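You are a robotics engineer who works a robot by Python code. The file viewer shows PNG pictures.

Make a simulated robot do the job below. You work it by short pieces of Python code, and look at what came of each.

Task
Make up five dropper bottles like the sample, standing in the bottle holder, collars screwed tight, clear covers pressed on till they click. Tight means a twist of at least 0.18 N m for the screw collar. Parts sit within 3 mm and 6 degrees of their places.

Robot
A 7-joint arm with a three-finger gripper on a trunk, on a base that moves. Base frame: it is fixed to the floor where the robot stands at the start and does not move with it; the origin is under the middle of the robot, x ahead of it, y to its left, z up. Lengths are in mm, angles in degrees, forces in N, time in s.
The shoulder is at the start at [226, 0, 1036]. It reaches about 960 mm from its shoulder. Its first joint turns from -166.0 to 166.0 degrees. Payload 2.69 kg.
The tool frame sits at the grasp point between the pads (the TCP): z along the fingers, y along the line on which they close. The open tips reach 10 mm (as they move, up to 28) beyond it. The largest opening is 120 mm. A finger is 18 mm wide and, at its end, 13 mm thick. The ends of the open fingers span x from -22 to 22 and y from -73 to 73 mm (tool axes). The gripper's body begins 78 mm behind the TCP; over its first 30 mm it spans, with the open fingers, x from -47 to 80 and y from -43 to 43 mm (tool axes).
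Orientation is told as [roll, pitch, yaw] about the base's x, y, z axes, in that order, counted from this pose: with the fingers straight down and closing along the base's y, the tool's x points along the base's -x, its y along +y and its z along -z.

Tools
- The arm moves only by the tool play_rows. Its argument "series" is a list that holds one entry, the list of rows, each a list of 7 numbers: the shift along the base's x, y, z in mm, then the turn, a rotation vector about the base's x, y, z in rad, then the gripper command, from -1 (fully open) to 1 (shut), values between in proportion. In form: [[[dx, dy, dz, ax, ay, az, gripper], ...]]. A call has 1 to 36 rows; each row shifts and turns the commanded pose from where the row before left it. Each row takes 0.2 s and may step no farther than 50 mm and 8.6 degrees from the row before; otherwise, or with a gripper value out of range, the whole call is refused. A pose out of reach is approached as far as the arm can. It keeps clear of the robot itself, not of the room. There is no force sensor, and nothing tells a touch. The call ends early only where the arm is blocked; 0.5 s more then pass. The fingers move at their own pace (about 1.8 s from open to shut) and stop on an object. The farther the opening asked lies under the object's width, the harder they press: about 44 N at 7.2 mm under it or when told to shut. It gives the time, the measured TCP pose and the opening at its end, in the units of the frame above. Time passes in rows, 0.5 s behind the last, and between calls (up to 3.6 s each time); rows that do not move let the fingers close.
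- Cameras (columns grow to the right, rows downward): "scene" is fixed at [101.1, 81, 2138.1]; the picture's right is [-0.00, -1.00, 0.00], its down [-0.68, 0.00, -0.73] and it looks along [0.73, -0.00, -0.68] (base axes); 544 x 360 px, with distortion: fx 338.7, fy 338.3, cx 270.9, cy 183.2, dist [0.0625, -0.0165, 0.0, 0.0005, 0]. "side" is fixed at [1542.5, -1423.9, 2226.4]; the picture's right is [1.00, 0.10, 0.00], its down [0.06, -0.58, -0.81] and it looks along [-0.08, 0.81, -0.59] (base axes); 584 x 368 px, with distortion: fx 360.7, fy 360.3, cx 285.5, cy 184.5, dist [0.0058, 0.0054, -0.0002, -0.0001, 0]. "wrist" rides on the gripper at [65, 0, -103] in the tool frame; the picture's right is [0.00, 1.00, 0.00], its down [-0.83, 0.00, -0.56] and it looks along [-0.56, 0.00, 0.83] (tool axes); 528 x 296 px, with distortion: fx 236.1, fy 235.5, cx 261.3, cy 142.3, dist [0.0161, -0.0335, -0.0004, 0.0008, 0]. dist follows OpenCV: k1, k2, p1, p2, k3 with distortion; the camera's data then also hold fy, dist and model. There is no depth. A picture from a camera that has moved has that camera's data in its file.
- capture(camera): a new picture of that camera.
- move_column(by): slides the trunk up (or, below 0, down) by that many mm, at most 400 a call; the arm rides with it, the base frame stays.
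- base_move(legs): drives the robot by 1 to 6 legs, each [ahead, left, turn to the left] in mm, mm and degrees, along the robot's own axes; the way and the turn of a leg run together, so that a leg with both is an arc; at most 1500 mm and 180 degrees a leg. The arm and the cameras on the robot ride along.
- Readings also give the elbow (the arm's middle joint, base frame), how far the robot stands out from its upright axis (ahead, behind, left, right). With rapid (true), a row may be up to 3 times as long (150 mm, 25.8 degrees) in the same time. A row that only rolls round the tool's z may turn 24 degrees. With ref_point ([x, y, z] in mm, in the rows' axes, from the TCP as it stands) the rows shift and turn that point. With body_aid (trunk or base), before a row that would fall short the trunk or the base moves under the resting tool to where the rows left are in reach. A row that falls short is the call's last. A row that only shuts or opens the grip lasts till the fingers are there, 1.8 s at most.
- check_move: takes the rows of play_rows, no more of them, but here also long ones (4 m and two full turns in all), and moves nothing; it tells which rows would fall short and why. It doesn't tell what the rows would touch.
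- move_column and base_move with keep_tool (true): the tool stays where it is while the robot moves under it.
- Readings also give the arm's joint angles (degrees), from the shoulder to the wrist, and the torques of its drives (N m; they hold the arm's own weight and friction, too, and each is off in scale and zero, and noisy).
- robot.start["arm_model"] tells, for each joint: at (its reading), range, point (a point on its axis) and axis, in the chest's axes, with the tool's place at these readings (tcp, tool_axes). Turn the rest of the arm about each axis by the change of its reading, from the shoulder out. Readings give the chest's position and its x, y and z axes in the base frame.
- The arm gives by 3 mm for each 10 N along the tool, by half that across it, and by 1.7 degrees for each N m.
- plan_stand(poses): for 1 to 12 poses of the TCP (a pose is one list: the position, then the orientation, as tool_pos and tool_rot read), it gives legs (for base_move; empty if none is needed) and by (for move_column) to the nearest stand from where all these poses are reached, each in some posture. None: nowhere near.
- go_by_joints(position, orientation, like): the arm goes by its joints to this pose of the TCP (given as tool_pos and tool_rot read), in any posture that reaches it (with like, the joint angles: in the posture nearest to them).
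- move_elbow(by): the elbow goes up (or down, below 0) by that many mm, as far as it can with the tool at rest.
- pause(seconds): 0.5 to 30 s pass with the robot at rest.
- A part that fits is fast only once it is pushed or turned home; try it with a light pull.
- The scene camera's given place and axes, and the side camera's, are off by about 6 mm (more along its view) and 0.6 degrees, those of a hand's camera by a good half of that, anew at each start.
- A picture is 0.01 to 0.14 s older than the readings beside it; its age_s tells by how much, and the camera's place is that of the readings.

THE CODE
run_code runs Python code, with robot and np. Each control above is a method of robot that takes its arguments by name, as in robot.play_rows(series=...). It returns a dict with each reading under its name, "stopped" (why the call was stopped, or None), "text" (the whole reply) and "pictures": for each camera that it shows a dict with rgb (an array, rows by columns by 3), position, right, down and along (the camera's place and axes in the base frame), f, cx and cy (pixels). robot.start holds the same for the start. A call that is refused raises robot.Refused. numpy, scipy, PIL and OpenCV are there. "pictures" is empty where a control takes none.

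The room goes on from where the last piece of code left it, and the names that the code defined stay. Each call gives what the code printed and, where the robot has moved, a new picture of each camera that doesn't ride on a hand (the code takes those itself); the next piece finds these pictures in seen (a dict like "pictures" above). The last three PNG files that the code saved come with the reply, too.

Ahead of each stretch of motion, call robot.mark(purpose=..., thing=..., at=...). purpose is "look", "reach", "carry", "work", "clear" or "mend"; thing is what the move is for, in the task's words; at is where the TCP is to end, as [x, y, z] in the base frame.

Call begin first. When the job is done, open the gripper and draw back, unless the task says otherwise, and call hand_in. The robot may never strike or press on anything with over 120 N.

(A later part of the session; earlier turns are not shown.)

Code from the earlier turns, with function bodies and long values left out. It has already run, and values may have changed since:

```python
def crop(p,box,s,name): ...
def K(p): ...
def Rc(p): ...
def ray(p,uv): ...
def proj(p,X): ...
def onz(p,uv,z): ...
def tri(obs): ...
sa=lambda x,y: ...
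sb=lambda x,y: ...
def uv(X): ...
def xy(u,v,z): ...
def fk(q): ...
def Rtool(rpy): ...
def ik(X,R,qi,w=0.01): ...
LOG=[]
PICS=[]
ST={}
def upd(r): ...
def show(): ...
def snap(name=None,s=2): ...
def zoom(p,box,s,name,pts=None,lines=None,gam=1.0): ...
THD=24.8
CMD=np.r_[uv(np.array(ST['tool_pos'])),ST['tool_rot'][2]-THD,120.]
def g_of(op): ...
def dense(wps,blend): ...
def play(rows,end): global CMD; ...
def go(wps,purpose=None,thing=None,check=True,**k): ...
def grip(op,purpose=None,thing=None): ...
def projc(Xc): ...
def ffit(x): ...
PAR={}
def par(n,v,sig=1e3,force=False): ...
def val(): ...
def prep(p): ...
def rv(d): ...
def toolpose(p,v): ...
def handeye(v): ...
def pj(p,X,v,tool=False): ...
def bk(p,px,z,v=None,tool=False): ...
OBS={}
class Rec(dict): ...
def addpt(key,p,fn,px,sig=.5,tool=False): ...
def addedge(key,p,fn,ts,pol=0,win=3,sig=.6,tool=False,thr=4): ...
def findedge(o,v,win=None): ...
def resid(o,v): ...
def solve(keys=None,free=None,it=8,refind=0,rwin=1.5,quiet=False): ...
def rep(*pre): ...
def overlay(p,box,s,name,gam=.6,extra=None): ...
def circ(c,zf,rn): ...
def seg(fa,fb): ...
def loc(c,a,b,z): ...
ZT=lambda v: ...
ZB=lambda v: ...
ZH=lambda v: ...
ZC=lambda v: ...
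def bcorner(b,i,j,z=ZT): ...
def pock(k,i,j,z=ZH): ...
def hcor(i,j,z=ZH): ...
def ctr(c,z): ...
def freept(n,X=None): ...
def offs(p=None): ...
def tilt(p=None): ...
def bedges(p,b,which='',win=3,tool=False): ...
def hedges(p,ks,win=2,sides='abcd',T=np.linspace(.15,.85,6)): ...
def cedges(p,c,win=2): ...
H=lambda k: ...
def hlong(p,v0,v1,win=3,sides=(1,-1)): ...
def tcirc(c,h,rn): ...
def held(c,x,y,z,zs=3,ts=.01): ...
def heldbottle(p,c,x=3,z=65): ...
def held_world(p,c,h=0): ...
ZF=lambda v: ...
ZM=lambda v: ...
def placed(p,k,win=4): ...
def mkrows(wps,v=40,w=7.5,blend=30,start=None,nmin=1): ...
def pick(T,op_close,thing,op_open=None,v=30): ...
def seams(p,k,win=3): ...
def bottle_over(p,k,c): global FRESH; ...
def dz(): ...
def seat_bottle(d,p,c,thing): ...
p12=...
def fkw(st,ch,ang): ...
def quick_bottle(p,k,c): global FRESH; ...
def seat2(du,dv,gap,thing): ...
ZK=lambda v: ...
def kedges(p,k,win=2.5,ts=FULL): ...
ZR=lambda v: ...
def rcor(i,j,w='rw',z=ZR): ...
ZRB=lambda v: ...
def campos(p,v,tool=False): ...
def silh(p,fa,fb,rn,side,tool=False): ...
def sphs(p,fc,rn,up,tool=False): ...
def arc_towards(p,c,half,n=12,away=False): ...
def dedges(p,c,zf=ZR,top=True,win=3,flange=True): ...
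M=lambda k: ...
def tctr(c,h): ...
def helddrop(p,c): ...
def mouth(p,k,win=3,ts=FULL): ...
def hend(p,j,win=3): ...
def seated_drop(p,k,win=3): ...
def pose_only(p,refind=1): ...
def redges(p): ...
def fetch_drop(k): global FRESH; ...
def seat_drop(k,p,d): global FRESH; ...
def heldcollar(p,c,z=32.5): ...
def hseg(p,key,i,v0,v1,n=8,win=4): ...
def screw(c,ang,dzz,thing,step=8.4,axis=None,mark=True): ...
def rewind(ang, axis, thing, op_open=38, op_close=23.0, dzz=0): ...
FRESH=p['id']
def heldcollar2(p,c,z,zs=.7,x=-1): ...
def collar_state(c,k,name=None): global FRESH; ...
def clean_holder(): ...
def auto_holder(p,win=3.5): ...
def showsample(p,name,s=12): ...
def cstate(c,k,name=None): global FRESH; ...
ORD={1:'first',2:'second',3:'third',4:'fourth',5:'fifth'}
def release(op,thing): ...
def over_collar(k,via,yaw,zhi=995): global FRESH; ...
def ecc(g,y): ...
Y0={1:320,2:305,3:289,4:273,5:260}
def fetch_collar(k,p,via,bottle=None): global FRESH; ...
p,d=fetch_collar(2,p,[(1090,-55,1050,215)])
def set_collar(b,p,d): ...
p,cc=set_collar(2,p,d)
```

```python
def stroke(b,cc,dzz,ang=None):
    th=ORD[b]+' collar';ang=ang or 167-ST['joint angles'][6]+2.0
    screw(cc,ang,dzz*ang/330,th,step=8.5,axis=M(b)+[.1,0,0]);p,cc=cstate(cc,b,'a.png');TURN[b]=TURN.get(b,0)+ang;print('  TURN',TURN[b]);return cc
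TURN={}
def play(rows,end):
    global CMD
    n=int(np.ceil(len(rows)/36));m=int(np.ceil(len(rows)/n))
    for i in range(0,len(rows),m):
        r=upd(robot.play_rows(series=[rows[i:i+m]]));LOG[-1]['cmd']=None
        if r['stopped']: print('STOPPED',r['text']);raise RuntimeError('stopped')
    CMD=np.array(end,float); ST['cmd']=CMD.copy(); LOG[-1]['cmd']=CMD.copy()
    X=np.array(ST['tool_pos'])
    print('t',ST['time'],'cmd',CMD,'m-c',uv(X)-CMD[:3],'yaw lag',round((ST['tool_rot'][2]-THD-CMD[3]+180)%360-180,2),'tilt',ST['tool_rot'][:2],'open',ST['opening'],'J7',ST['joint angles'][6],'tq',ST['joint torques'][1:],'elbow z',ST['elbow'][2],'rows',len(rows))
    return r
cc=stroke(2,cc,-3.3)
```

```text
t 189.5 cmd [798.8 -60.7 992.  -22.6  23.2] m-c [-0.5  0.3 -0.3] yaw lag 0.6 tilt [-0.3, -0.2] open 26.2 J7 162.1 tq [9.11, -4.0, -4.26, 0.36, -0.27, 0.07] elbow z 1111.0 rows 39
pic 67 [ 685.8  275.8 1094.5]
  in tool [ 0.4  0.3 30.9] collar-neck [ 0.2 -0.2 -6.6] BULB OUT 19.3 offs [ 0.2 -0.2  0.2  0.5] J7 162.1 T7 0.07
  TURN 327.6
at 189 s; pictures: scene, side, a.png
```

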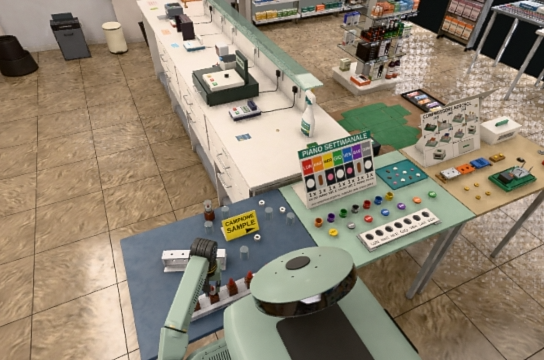

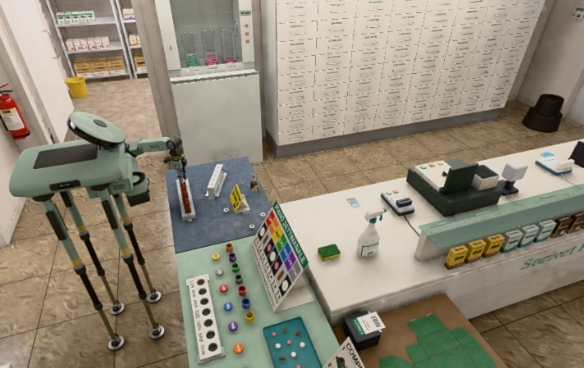

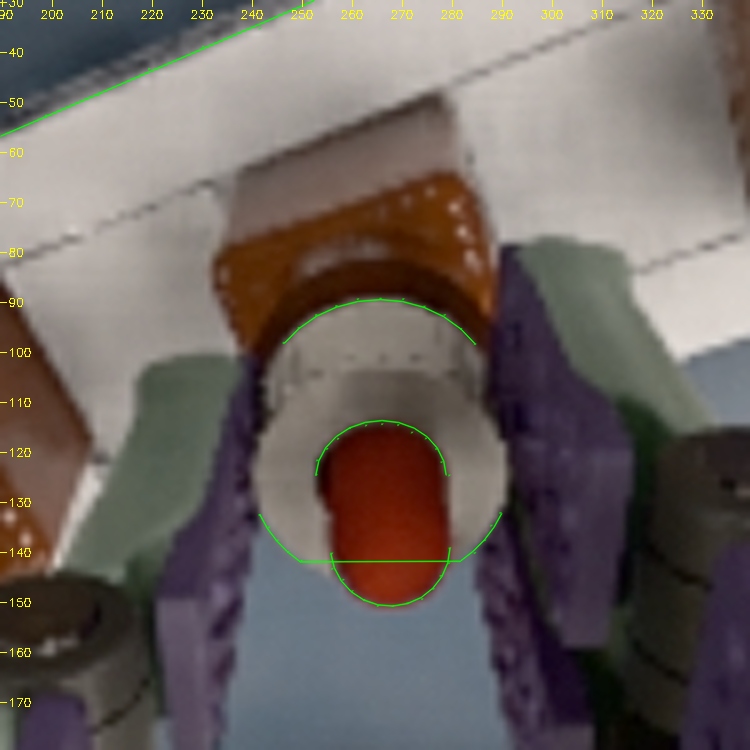

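```python
def regrip(b,cc,z,ang=None):
    ang=ang or Y0[b]-CMD[3];A=M(b)[:2]-ecc((-.6,0),CMD[3]+ang)
    rewind(ang,A,ORD[b]+' collar',dzz=z-CMD[2]);p,cc=cstate(cc,b);return cc
cc=regrip(2,cc,991.5)
cc=stroke(2,cc,-3.8,331)
```

```text
t 194.9 cmd [798.3 -59.8 991.5 305.   23. ] m-c [-0.6 -0.2 -1.3] yaw lag 0.6 tilt [0.1, 0.1] open 26.7 J7 -157.2 tq [9.24, -5.96, -6.06, -0.01, 0.06, 0.03] elbow z 1183.9 rows 20
pic 68 [ 692.3  312.4 1092.5]
  in tool [-1.4  0.3 29.5] collar-neck [ 0.6 -0.3 -7.1] BULB OUT 19.2 offs [-0.3  0.2 -1.1  0.4] J7 -157.2 T7 0.03
t 203.5 cmd [797.3 -60.  987.7 -26.   23. ] m-c [-0.4 -0.2 -1.2] yaw lag -0.2 tilt [-0.3, -0.1] open 26.0 J7 166.2 tq [10.67, -5.7, -4.25, -0.15, -0.1, 0.09] elbow z 1107.8 rows 39
pic 69 [ 686.   282.  1088.9]
  in tool [-1.3  0.3 29.3] collar-neck [ -0.2  -0.6 -10.4] BULB OUT 22.7 offs [-0.2 -0.4 -0.9 -0.1] J7 166.2 T7 0.09
  TURN 658.6
at 204 s; pictures: scene, side, a.png
```

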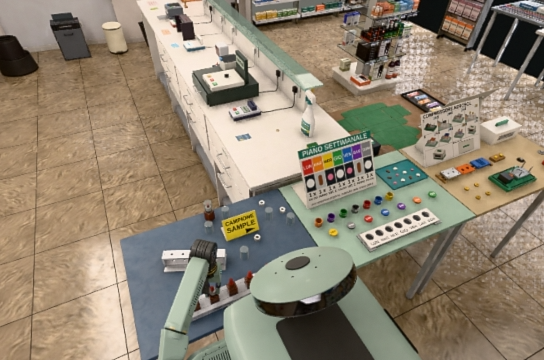

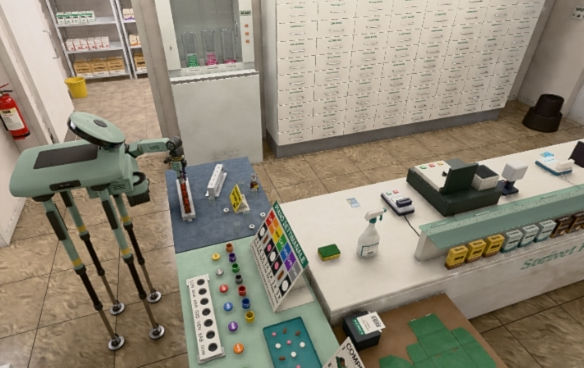

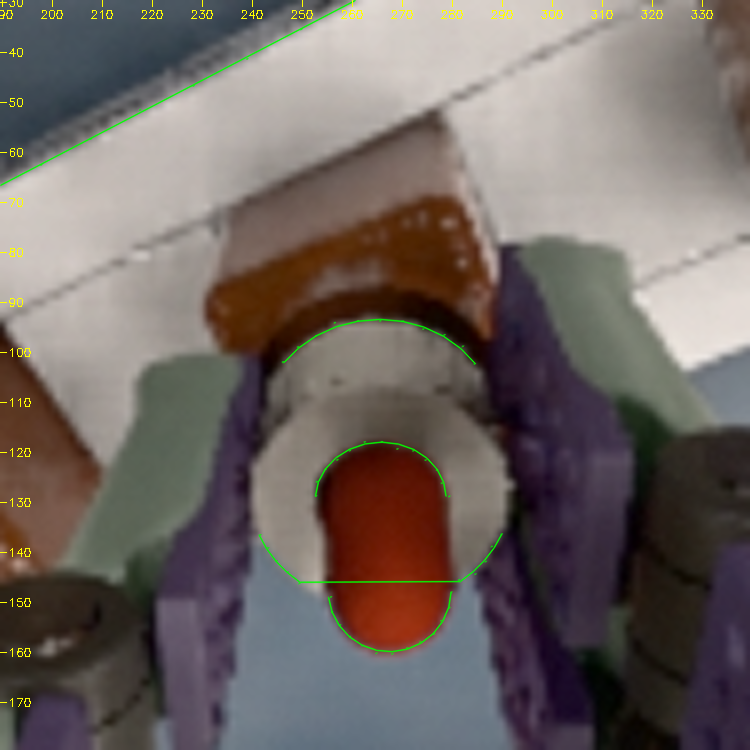

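```python
def lag(): return (ST['tool_rot'][2]-THD-CMD[3]+180)%360-180
def finish(b,cc,first=240,lim=.3):
    th=ORD[b]+' collar'
    screw(cc,first,-3.4*first/330,th,step=8.5,axis=M(b)+[.1,0,0]);TURN[b]+=first;p,cc=cstate(cc,b,'a.png');print('  TURN',TURN[b])
    while ST['joint torques'][6]<lim and ST['joint angles'][6]<150:
        screw(cc,16,-.1,th,step=8,mark=False);TURN[b]+=16;p,cc=cstate(cc,b,'a.png');print('  TURN',TURN[b])
    return cc
cc=regrip(2,cc,988.5)
cc=finish(2,cc)
```

```text
t 208.6 cmd [798.3 -59.8 988.5 305.   23. ] m-c [ 1.1 -0.  -2.7] yaw lag 0.2 tilt [-0.2, -0.1] open 26.0 J7 -157.4 tq [9.73, -6.09, -5.83, -0.15, -0.12, 0.03] elbow z 1179.4 rows 20
pic 70 [ 692.9  312.9 1087.6]
  in tool [-0.6  0.5 28.1] collar-neck [  0.8   0.4 -10.2] BULB OUT 22.6 offs [ 0.3  0.1 -2.7  0.1] J7 -157.4 T7 0.03
t 214.8 cmd [799. -61. 986.  65.  23.] m-c [ 1.2 -0.4 -3.2] yaw lag 0.4 tilt [0.0, 0.1] open 26.0 J7 78.2 tq [9.91, -6.7, -4.92, 0.09, 0.17, 0.04] elbow z 1141.6 rows 29
pic 71 [ 750.6  215.7 1086.7]
  in tool [ 0.   0.3 26.9] collar-neck [ -0.4  -0.7 -11.2] BULB OUT 26.3 offs [-0.4 -0.  -2.4  0.2] J7 78.2 T7 0.04
  TURN 898.6
t 215.5 cmd [798.9 -61.1 985.9  49.   23. ] m-c [-0.5  1.2 -1.8] yaw lag 0.2 tilt [-0.1, 0.1] open 26.0 J7 94.3 tq [9.93, -6.47, -5.27, 0.27, -0.02, 0.16] elbow z 1141.4 rows 2
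pic 72 [ 732.7  218.3 1086.5]
  in tool [-0.   0.3 26.8] collar-neck [ -0.4   0.3 -10.6] BULB OUT 26.2 offs [-0.5  0.9 -1.8  0.1] J7 94.3 T7 0.16
  TURN 914.6
t 216.2 cmd [798.9 -61.1 985.8  33.   23. ] m-c [-0.1  0.5 -1.9] yaw lag 0.6 tilt [-0.1, 0.0] open 26.0 J7 109.9 tq [9.86, -6.83, -5.49, 0.26, 0.03, 0.32] elbow z 1143.4 rows 2
pic 73 [ 716.   224.1 1086.7]
  in tool [ 0.1  0.1 26.5] collar-neck [ -0.8  -0.7 -10.5] BULB OUT 25.8 offs [-0.8  0.1 -1.8  0.6] J7 109.9 T7 0.32
  TURN 930.6
at 216 s; pictures: scene, side, a.png
```

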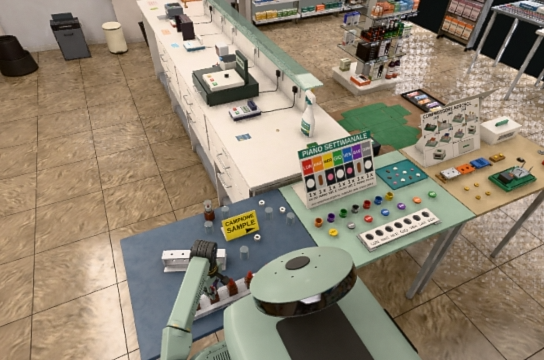

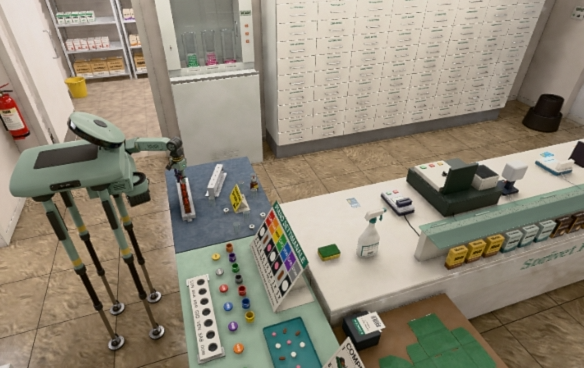

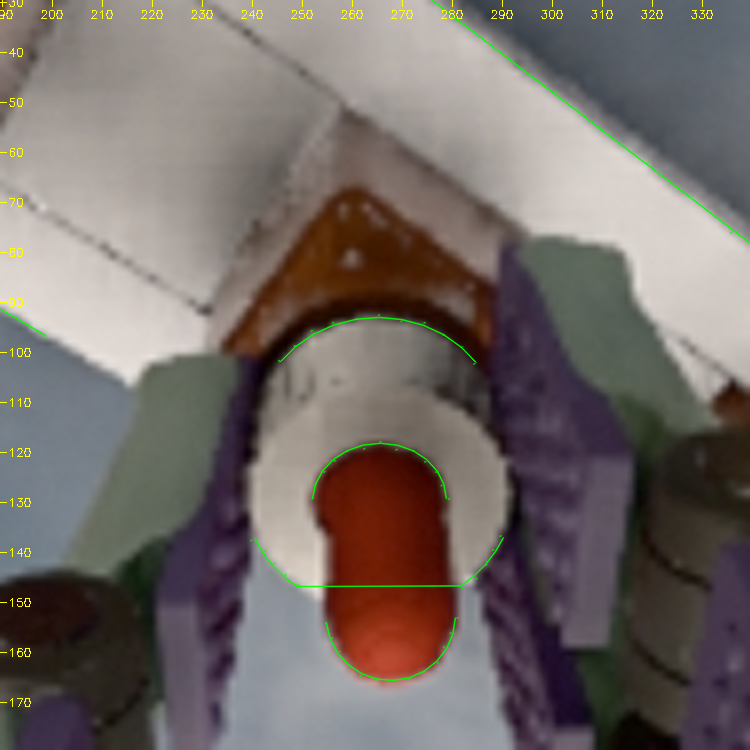

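```python
screw(cc,10,0,'second collar',step=5,mark=False);TURN[2]+=10
v=val()
for n in ('s1','s2','s3'): print(n,[round(PAR[n+a][0],1) for a in 'uvz'])
print(bk(p12,(237,208),884),v['c3u'],v['c3v'])
```

```text
t 217.0 cmd [798.9 -61.2 985.8  23.   23. ] m-c [ 0.6 -0.3 -2.7] yaw lag 0.4 tilt [0.1, 0.0] open 26.0 J7 120.8 tq [9.46, -6.48, -5.21, 0.28, -0.16, 0.22] elbow z 1150.2 rows 2
s1 [np.float64(1047.3), np.float64(-363.3), np.float64(884.2)]
s2 [np.float64(1099.0), np.float64(-362.8), np.float64(971.0)]
s3 [np.float64(1132.5), np.float64(-365.8), np.float64(884.8)]
[1049.4 -202.1  884. ] 1004.3349026547781 -333.68668996036155
at 217 s; pictures: scene, side
```

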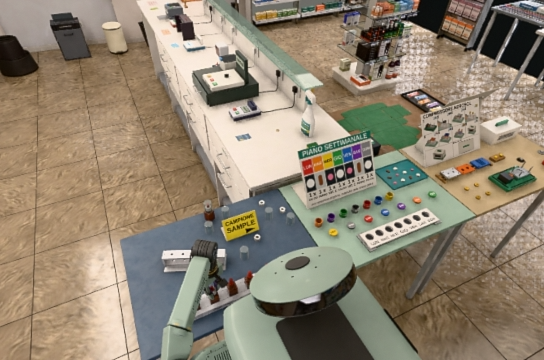

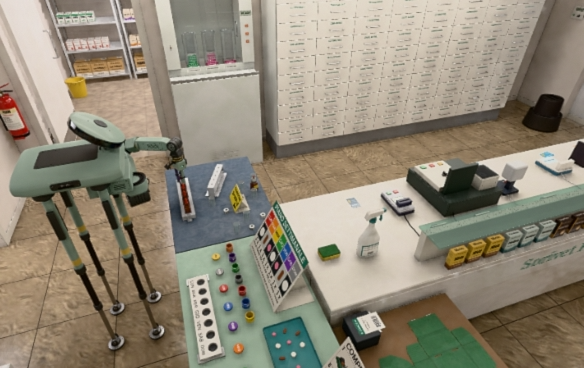

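```python
release(42,'second collar')
p=snap('a.png')
p=over_collar(3,[(950,-270,1040,120)],168)
```

```text
t 217.7 cmd [798.9 -61.2 985.8  23.   42. ] m-c [ 0.5 -0.3 -2.7] yaw lag 0.4 tilt [0.0, 0.0] open 42.3 J7 120.8 tq [9.24, -6.08, -5.38, -0.11, 0.08, 0.07] elbow z 1147.3 rows 1
pic 74 [ 708.4  230.2 1084.6]
t 222.7 cmd [1004.3 -333.7  955.   168.    42. ] m-c [ 0.5 -0.1 -2.2] yaw lag 0.0 tilt [0.0, -0.2] open 42.3 J7 -54.9 tq [13.9, -9.27, -3.57, -0.05, -0.12, 0.09] elbow z 1156.2 rows 20
pic 75 [1115.5  132.7 1054.8]
c3u=1004.34(0.09)  c3v=-333.67(0.08)
offs [ 0.6 -0.9 -1.7 -0.1]
at 223 s; pictures: scene, side, a.png, c.png, b.png
```

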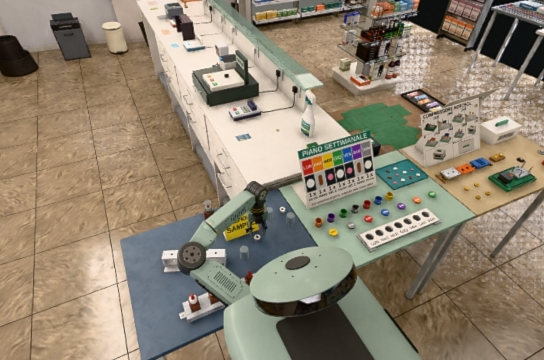

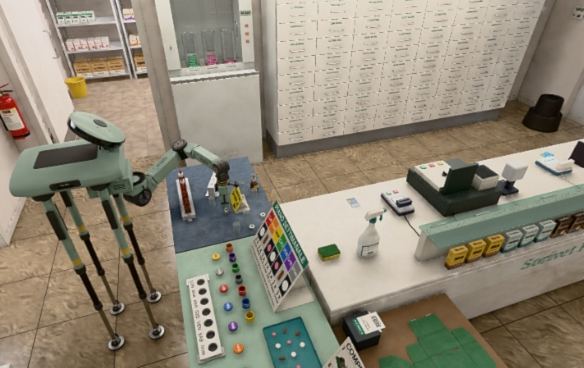

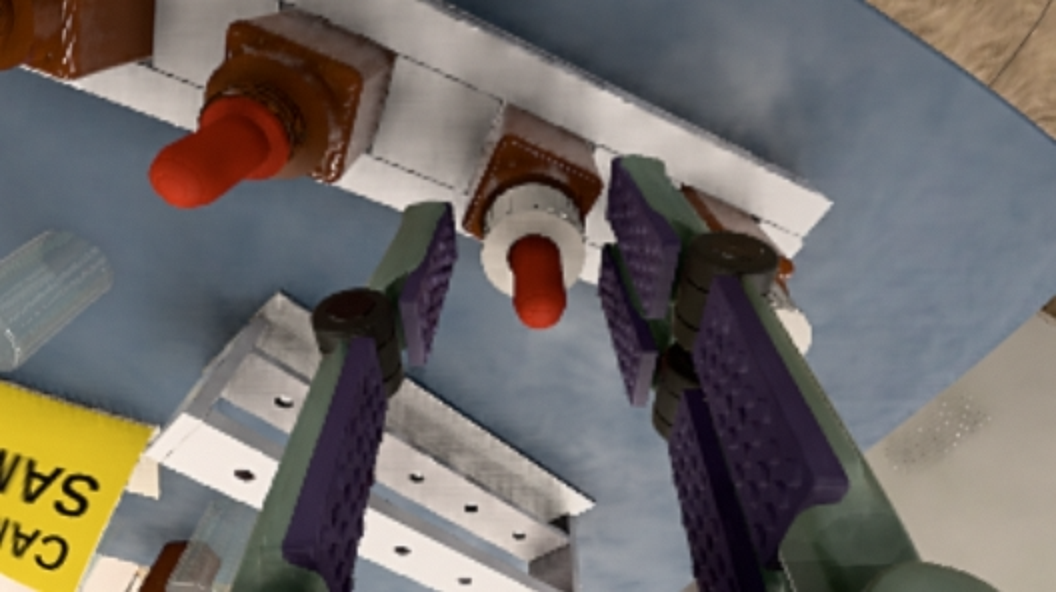

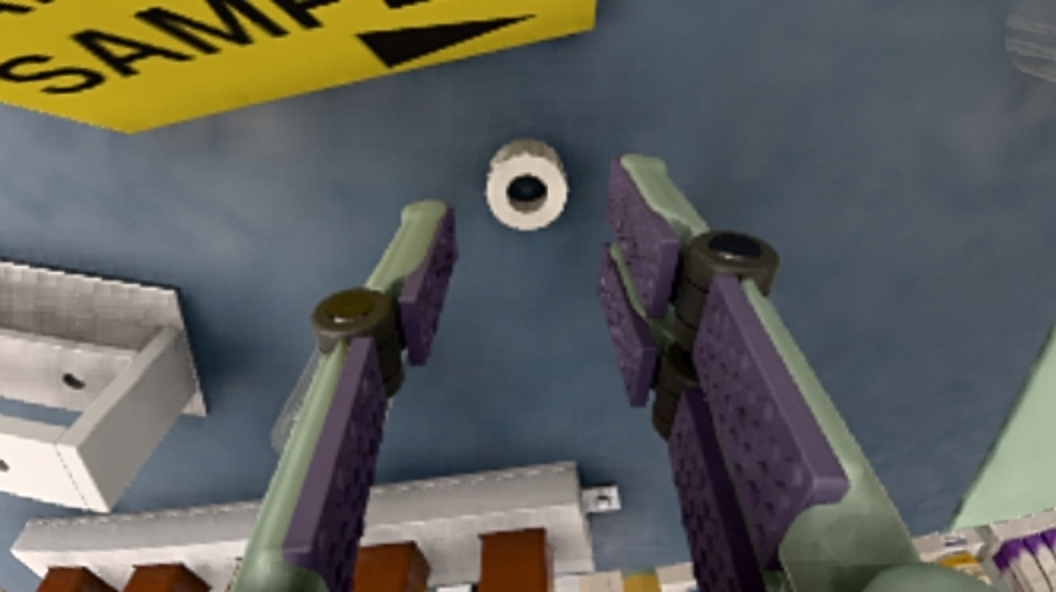

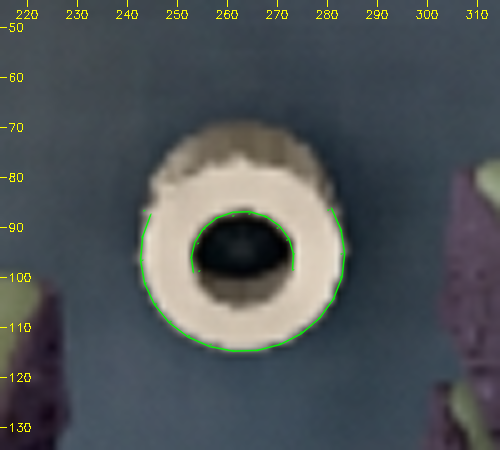

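```python
_pick=pick
def pick(T,op_close,thing,op_open=None,v=30):
    T=np.array(T,float);T[2]-=.6*min(0,offs(PICS[-1])[2]);return _pick(T,op_close,thing,op_open,v)
p,d=fetch_collar(3,p,[(930,-265,1050,215)])
```

```text
t 224.9 cmd [1005.  -333.4  915.   168.    23.2] m-c [ 1.3 -0.  -1.8] yaw lag 0.4 tilt [-0.1, -0.3] open 26.0 J7 -56.0 tq [14.13, -8.94, -3.38, -0.11, -0.01, 0.04] elbow z 1140.1 rows 6
pic 76 [1117.2  134.8 1014.1]
g3x=-1.42(0.26)  g3y=0.18(0.14)  g3z=32.07(0.51)  g3sx=-0.01(0.01)  g3sy=0.00(0.01)  g3a=0.00(0.00)
t 229.0 cmd [ 797.4 -134.9 1037.   289.    23.2] m-c [ 2.  -0.5 -2.2] yaw lag 0.2 tilt [0.0, -0.1] open 26.0 J7 -157.8 tq [8.49, -5.21, -6.34, -0.03, -0.04, 0.07] elbow z 1188.4 rows 18
pic 77 [ 737.7  258.2 1137.1]
g3bx=-0.86(0.28)  g3by=0.18(0.14)  g3bz=31.13(0.56)  g3bsx=-0.00(0.01)  g3bsy=0.00(0.01)  g3ba=0.00(0.00)
need [ -2.4   0.9 -34.9] offs [ 2.3 -0.8 -2.2  0.2] J7 -157.8
at 229 s; pictures: scene, side, c.png, b.png
```

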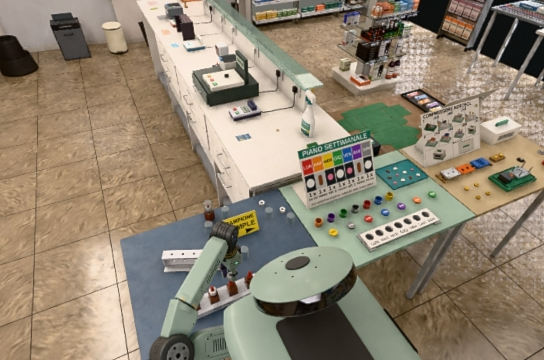

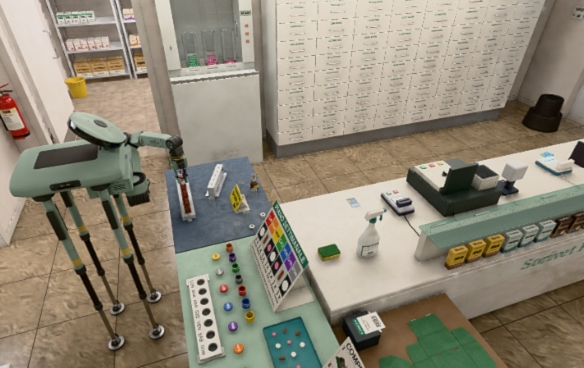

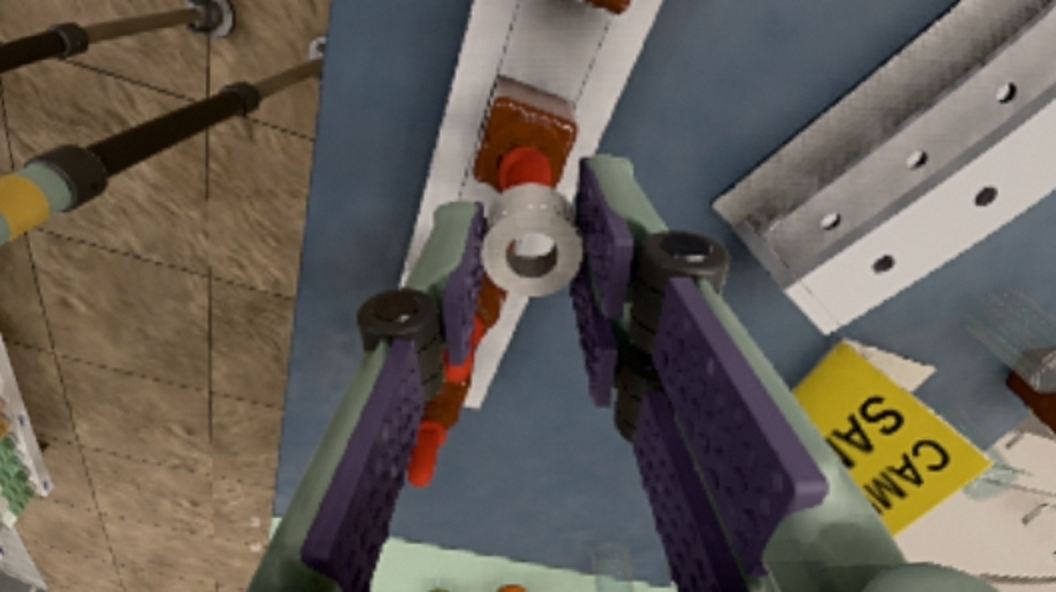

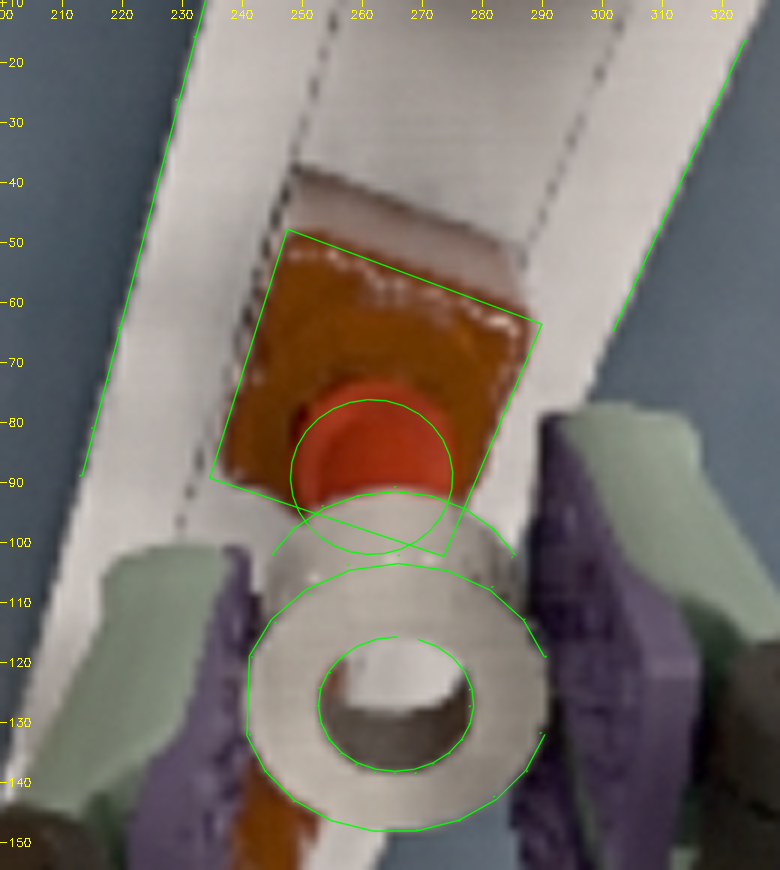

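```python
p,cc=set_collar(3,p,d+[-.2,.9,0])
```

```text
t 230.5 cmd [ 795.8 -133.4 1006.5  289.    23.2] m-c [ 0.7  0.7 -2.3] yaw lag 0.1 tilt [-0.2, 0.0] open 26.0 J7 -157.8 tq [8.39, -5.27, -6.18, 0.02, -0.04, 0.06] elbow z 1174.9 rows 5
pic 78 [ 733.3  261.4 1106.8]
need [ 1.1 -2.7 -4.4] offs [ 0.5  1.4 -2.1  0.1]
t 231.4 cmd [ 797.  -135.8  994.   289.    23.2] m-c [ 0.6 -0.1  1.8] yaw lag 0.2 tilt [0.0, -0.3] open 26.0 J7 -158.9 tq [7.83, -2.73, -3.77, 0.0, -0.15, -0.01] elbow z 1171.9 rows 4
pic 79 [ 734.9  257.7 1097.5]
  in tool [-0.8  0.2 31.1] collar-neck [ 0.1 -0.3 -3.1] BULB OUT 16.4 offs [0.5 0.2 1.9 0.2] J7 -158.9 T7 -0.01
at 231 s; pictures: scene, side, b.png, a.png
```

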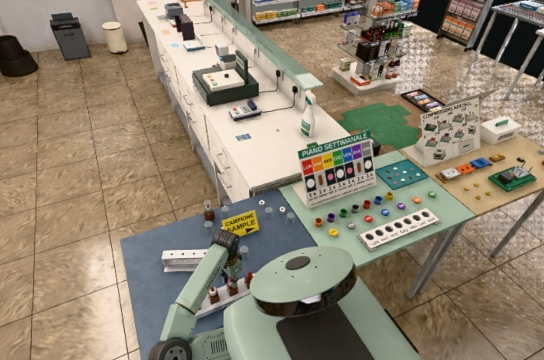

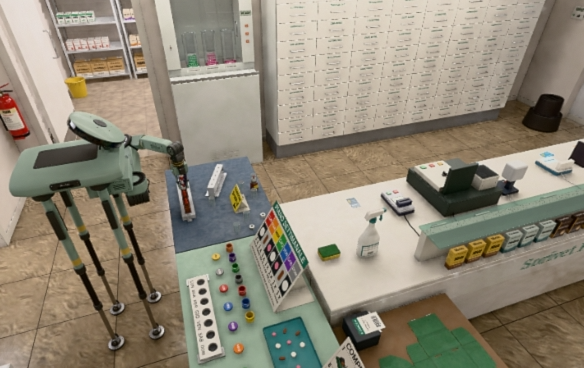

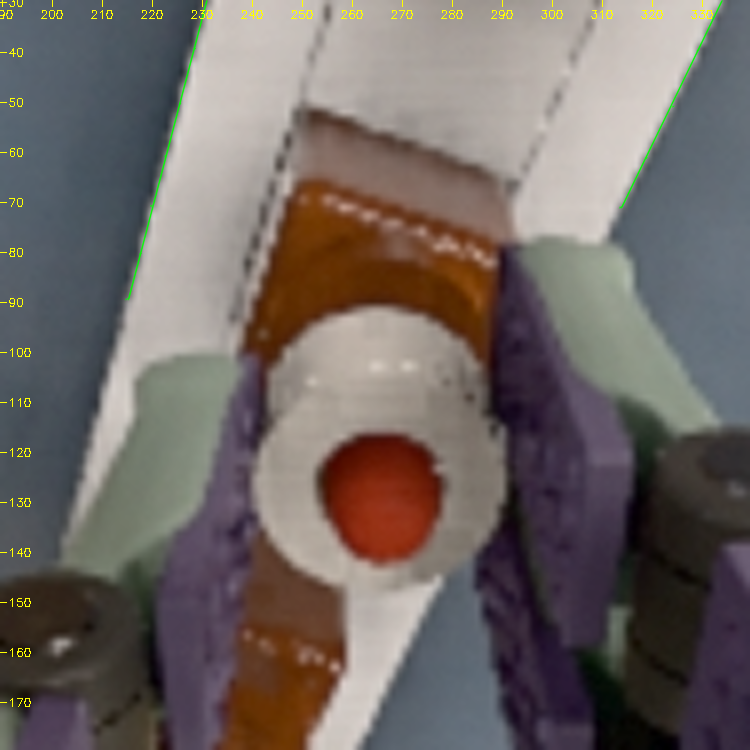

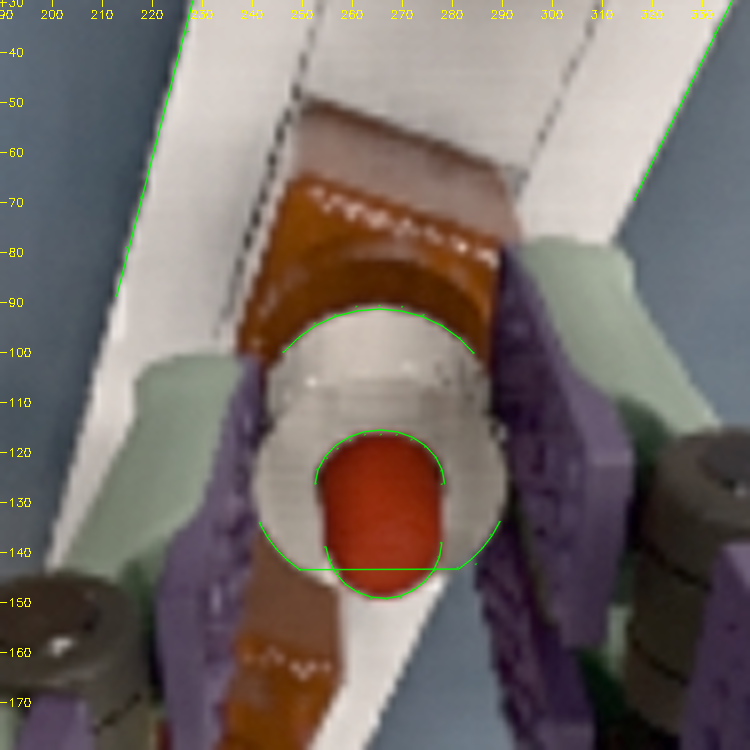

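```python
def out(cc): return PAR[cc+'bh'][0]-PAR['cH'][0]
def screw_down(b,cc):
    cc=stroke(b,cc,-2.8,329)
    assert 17.8<out(cc)<21.5 and ST['joint torques'][6]<.25,'thread not as expected'
    cc=regrip(b,cc,992.5)
    cc=stroke(b,cc,-3.6,331)
    assert 21<out(cc)<24.5 and ST['joint torques'][6]<.25,'thread not as expected'
    cc=regrip(b,cc,990,ang=315)
    return finish(b,cc,first=272)
cc=screw_down(3,cc)
```

```text
t 240.2 cmd [ 797.4 -135.9  991.2  -40.    23.2] m-c [ 0.8  0.1 -0. ] yaw lag 0.2 tilt [-0.1, 0.0] open 26.0 J7 161.4 tq [9.76, -3.41, -3.67, 0.23, 0.21, 0.03] elbow z 1100.7 rows 39
pic 80 [ 718.3  227.6 1093.5]
  in tool [-0.7  0.3 29.7] collar-neck [ 0.2  0.2 -6.6] BULB OUT 19.8 offs [ 0.1  0.1 -0.1  0. ] J7 161.4 T7 0.03
  TURN 329
t 245.4 cmd [ 797.8 -135.6  992.5  289.    23. ] m-c [ 0.2  1.2 -3.7] yaw lag -0.3 tilt [0.0, 0.1] open 26.0 J7 -156.3 tq [8.21, -5.61, -6.46, 0.0, -0.01, 0.05] elbow z 1189.1 rows 20
pic 81 [ 736.   257.8 1091.9]
  in tool [-0.2  0.4 26.9] collar-neck [ 0.4  1.3 -5.7] BULB OUT 19.0 offs [ 0.2  0.8 -3.4 -0.2] J7 -156.3 T7 0.05
t 254.0 cmd [ 797.8 -136.3  988.9  -42.    23. ] m-c [ 1.3  1.1 -3.5] yaw lag 0.0 tilt [-0.3, -0.2] open 26.0 J7 163.8 tq [10.08, -5.7, -5.41, 0.02, 0.11, 0.09] elbow z 1093.9 rows 39
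pic 82 [ 720.   231.  1087.2]
  in tool [-0.3  0.3 27. ] collar-neck [ 0.8  0.2 -9. ] BULB OUT 23.2 offs [ 0.7  0.4 -3.  -0. ] J7 163.8 T7 0.09
  TURN 660
t 259.2 cmd [ 798.  -135.6  990.   273.    23. ] m-c [ 0.6  0.5 -4.1] yaw lag 0.0 tilt [-0.1, 0.0] open 26.0 J7 -141.0 tq [8.85, -5.32, -6.41, -0.06, 0.04, 0.05] elbow z 1187.0 rows 19
pic 83 [ 752.2  269.9 1087.9]
  in tool [-0.2  0.4 28.1] collar-neck [ 1.6  1.1 -9.7] BULB OUT 22.6 offs [ 1.2  0.7 -3.6  0. ] J7 -141.0 T7 0.05
t 266.0 cmd [ 798.  -136.6  987.2    1.    23. ] m-c [-0.1  0.6 -3.7] yaw lag 0.2 tilt [0.1, 0.0] open 26.0 J7 125.4 tq [9.26, -5.3, -5.9, -0.13, -0.23, 0.18] elbow z 1142.1 rows 32
pic 84 [ 724.6  182.8 1085.9]
  in tool [-0.1 -0.  28. ] collar-neck [ -0.1   0.3 -12.4] BULB OUT 25.8 offs [-0.1  0.5 -3.6  0.2] J7 125.4 T7 0.18
  TURN 932
t 266.9 cmd [ 798.  -136.5  987.1  -15.    23. ] m-c [ 0.3  0.2 -3.8] yaw lag 0.2 tilt [-0.1, -0.2] open 26.0 J7 141.2 tq [9.58, -4.96, -5.63, 0.05, -0.43, 0.2] elbow z 1138.7 rows 2
pic 85 [ 717.4  199.9 1086.1]
  in tool [-0.8  0.1 27.6] collar-neck [  0.2  -0.5 -11.3] BULB OUT 26.0 offs [-0.6  0.  -2.9  0.1] J7 141.2 T7 0.2
  TURN 948
t 267.7 cmd [ 798.  -136.3  987.   -31.    23. ] m-c [ 0.4  0.  -3.1] yaw lag -0.1 tilt [-0.3, 0.1] open 26.0 J7 154.8 tq [9.87, -5.13, -5.57, 0.54, -0.16, 0.23] elbow z 1115.1 rows 2
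pic 86 [ 718.   218.9 1085.5]
  in tool [ 0.5  0.  26.7] collar-neck [  0.1   0.3 -11. ] BULB OUT 25.4 offs [ 0.6  0.2 -3.3 -0.2] J7 154.8 T7 0.23
  TURN 964
at 268 s; pictures: scene, side, a.png
```

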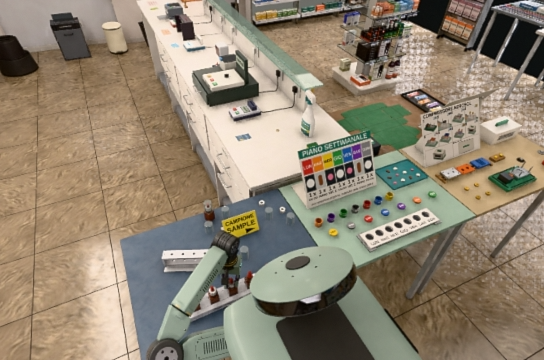

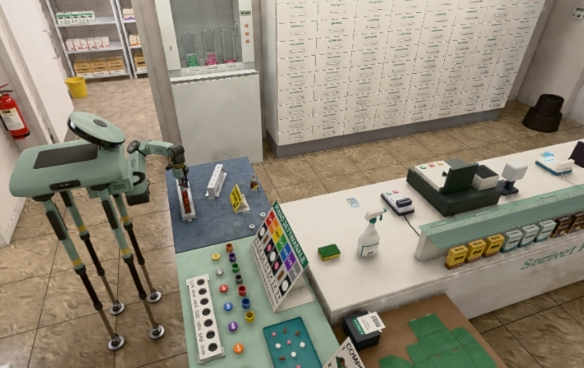

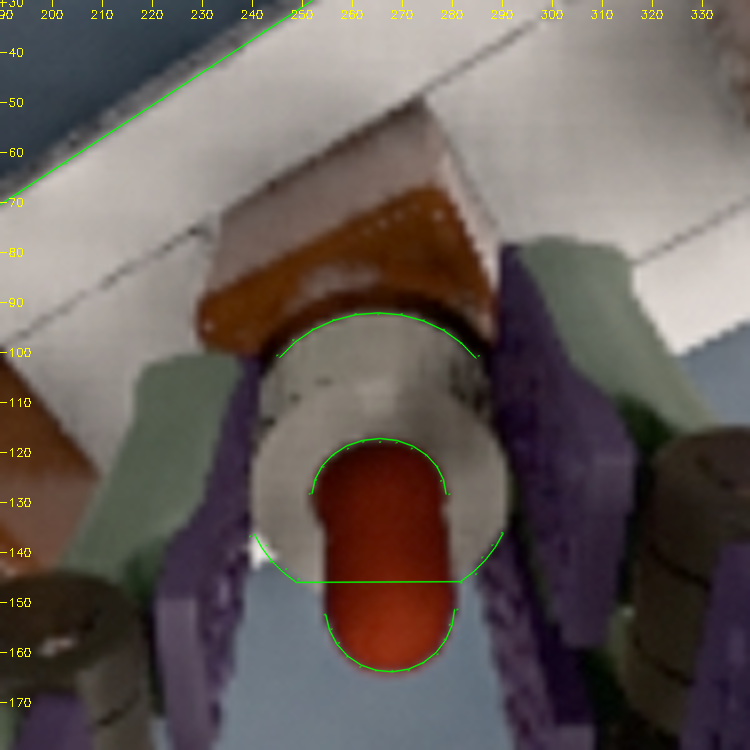

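```python
grip(19.5,'work','third collar')
screw(cc,12,0,'third collar',step=4,mark=False);TURN[3]+=12
p,cc=cstate(cc,3,'a.png')
```

```text
t 268.2 cmd [ 798.  -136.3  987.   -31.    19.5] m-c [ 0.4 -0.1 -3.1] yaw lag -0.1 tilt [-0.3, 0.1] open 26.0 J7 154.8 tq [9.57, -5.79, -5.32, 0.07, -0.02, 0.06] elbow z 1115.1 rows 1
t 269.3 cmd [ 798.  -136.4  987.   -43.    19.5] m-c [ 0.1  0.2 -3.1] yaw lag 0.4 tilt [-0.2, -0.2] open 26.0 J7 164.8 tq [10.01, -6.67, -5.35, 0.47, -0.47, 0.33] elbow z 1099.9 rows 3
pic 87 [ 720.2  232.1 1085.5]
  in tool [ 0.  -0.  27.2] collar-neck [  0.1   0.3 -11.5] BULB OUT 25.8 offs [ 0.3  0.6 -3.3  0.4] J7 164.8 T7 0.33
at 269 s; pictures: scene, side, a.png
```

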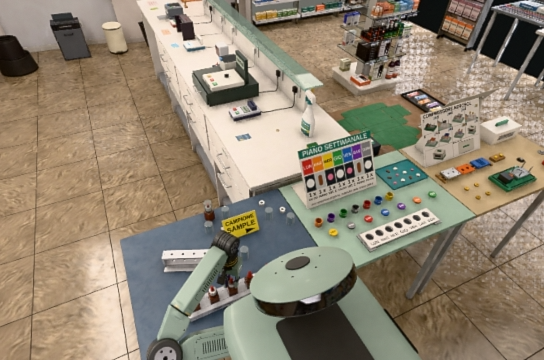

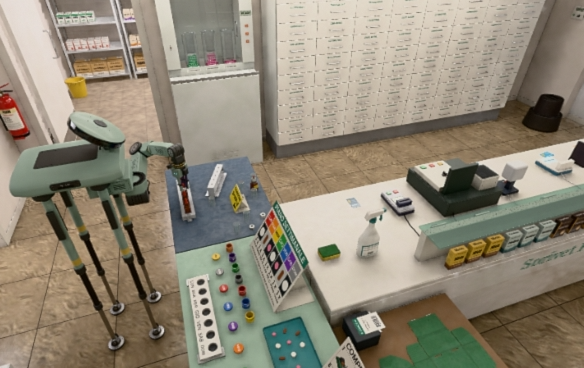

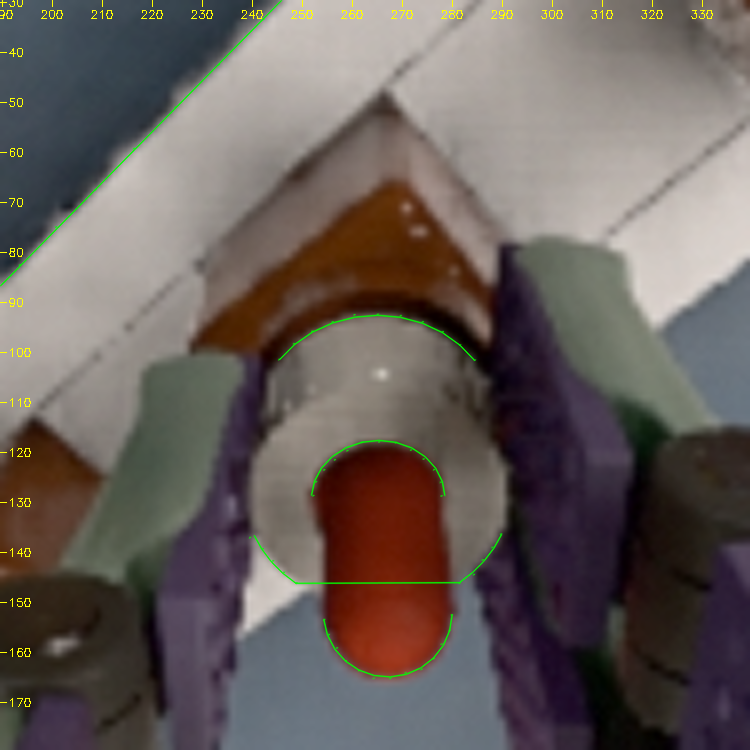

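```python
release(42,'third collar')
CMD[:3]+=[.5,.3,-2.6];ST['cmd']=CMD.copy()
p=snap('a.png')
p=over_collar(4,[(1110,-380,1040,85)],125)
```

```text
t 270.0 cmd [ 798.  -136.4  987.   -43.    42. ] m-c [ 1.6 -1.2 -4.1] yaw lag -0.1 tilt [-0.2, -0.1] open 42.0 J7 165.2 tq [9.79, -5.69, -5.18, -0.04, 0.1, 0.05] elbow z 1100.5 rows 1
pic 88 [ 721.1  232.7 1085.2]
t 274.9 cmd [1191.4 -441.   955.   125.    42. ] m-c [ 2.7  0.6 -3.8] yaw lag 0.1 tilt [0.0, 0.1] open 42.0 J7 13.7 tq [21.98, -5.89, -3.48, -0.08, -0.09, 0.08] elbow z 1135.2 rows 22
pic 89 [1324.9   68.  1053.1]
c4u=1191.41(0.19)  c4v=-441.03(0.16)
offs [ 2.4  0.  -3.4 -0.2]
at 275 s; pictures: scene, side, a.png, c.png, b.png
```

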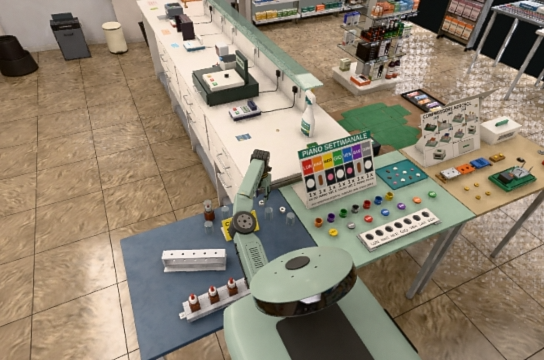

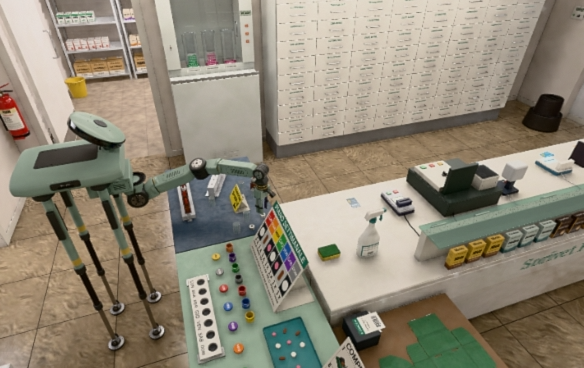

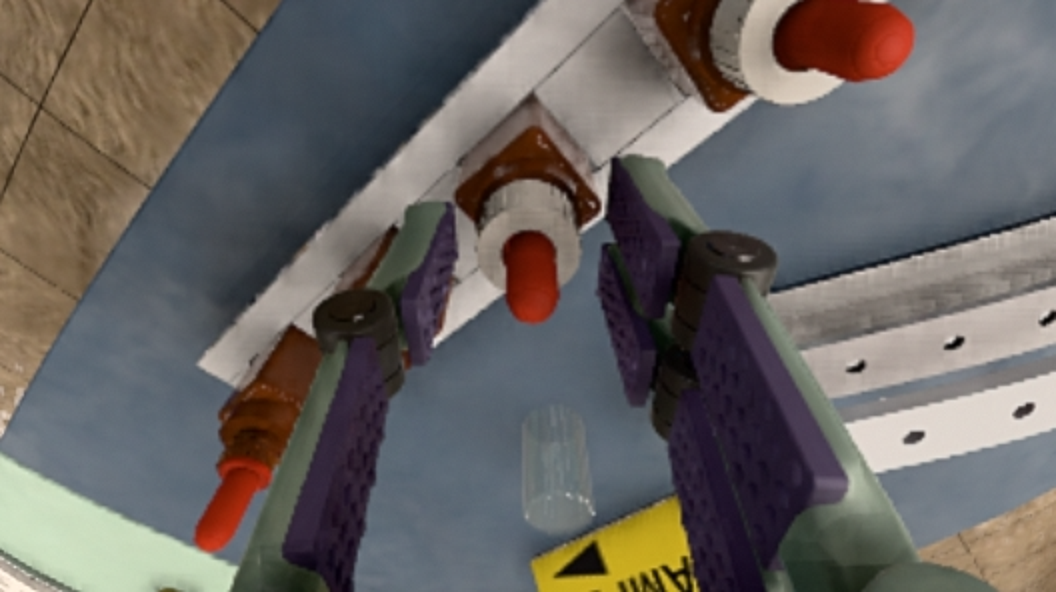

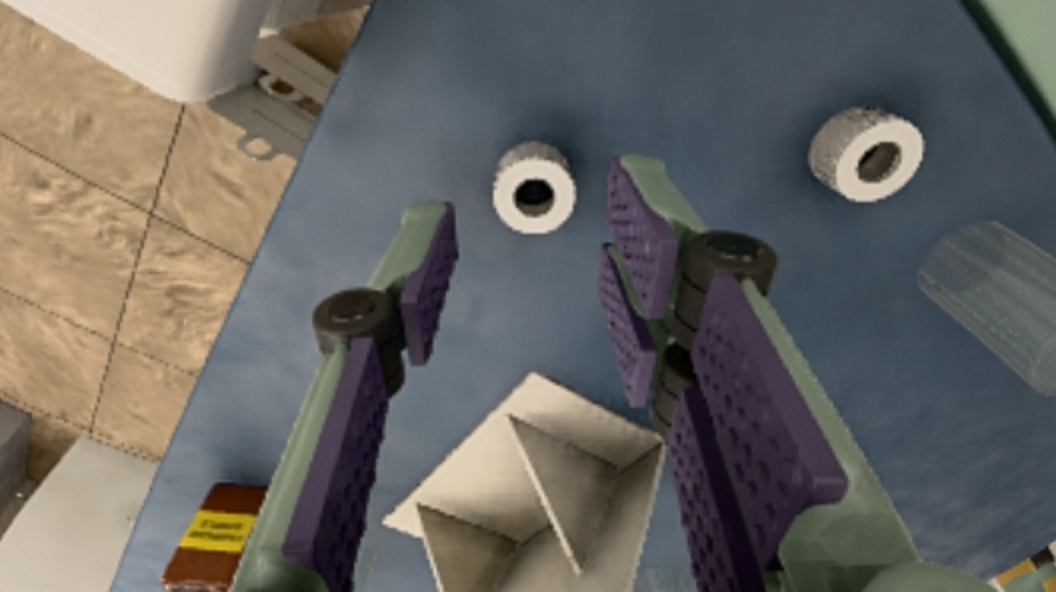

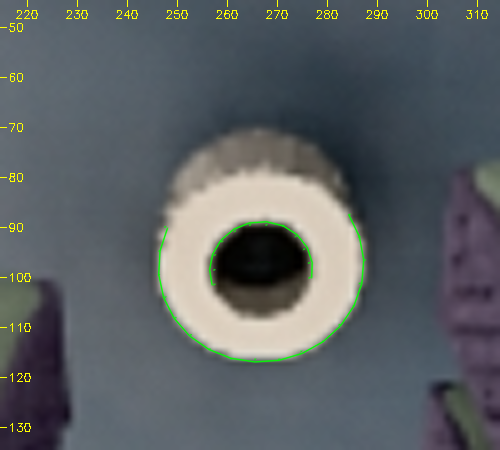

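```python
FRESH=p['id'];cedges(p,'c5',4);solve([q for q in OBS if q[1].startswith('c5')],free=lambda n:n in('c5u','c5v'),refind=1,quiet=True);rep('c5*')
CMD[:3]+=[1.0,0,-2.4];ST['cmd']=CMD.copy();p['st']['cmd']=CMD.copy();print(offs(p))
p,d=fetch_collar(4,p,[(1090,-400,1052,175)])
```

```text
c5u=1106.20(0.09)  c5v=-515.83(0.08)
[ 1.4  0.  -1.  -0.2]
t 277.2 cmd [1191.3 -441.9  914.6  125.    23.2] m-c [-1.4  0.7  0.7] yaw lag -0.2 tilt [-0.1, 0.2] open 25.9 J7 11.2 tq [22.33, -6.59, -3.52, -0.14, -0.03, 0.07] elbow z 1125.1 rows 6
pic 90 [1320.9   66.2 1017. ]
g4x=0.57(0.26)  g4y=0.18(0.14)  g4z=34.18(0.53)  g4sx=-0.01(0.01)  g4sy=0.00(0.01)  g4a=0.00(0.00)
t 281.8 cmd [ 795.9 -210.9 1039.1  273.    23.2] m-c [0.4 0.3 1.6] yaw lag 0.1 tilt [-0.1, -0.2] open 25.9 J7 -159.0 tq [8.7, -4.55, -7.46, -0.04, 0.0, 0.09] elbow z 1193.0 rows 21
pic 91 [ 779.4  198.7 1143.1]
g4bx=0.74(0.27)  g4by=0.10(0.14)  g4bz=33.82(0.55)  g4bsx=-0.01(0.01)  g4bsy=0.01(0.01)  g4ba=0.00(0.00)
need [  0.1   0.  -39. ] offs [-0.1  0.1  2.  -0. ] J7 -159.0
at 282 s; pictures: scene, side, c.png, b.png
```

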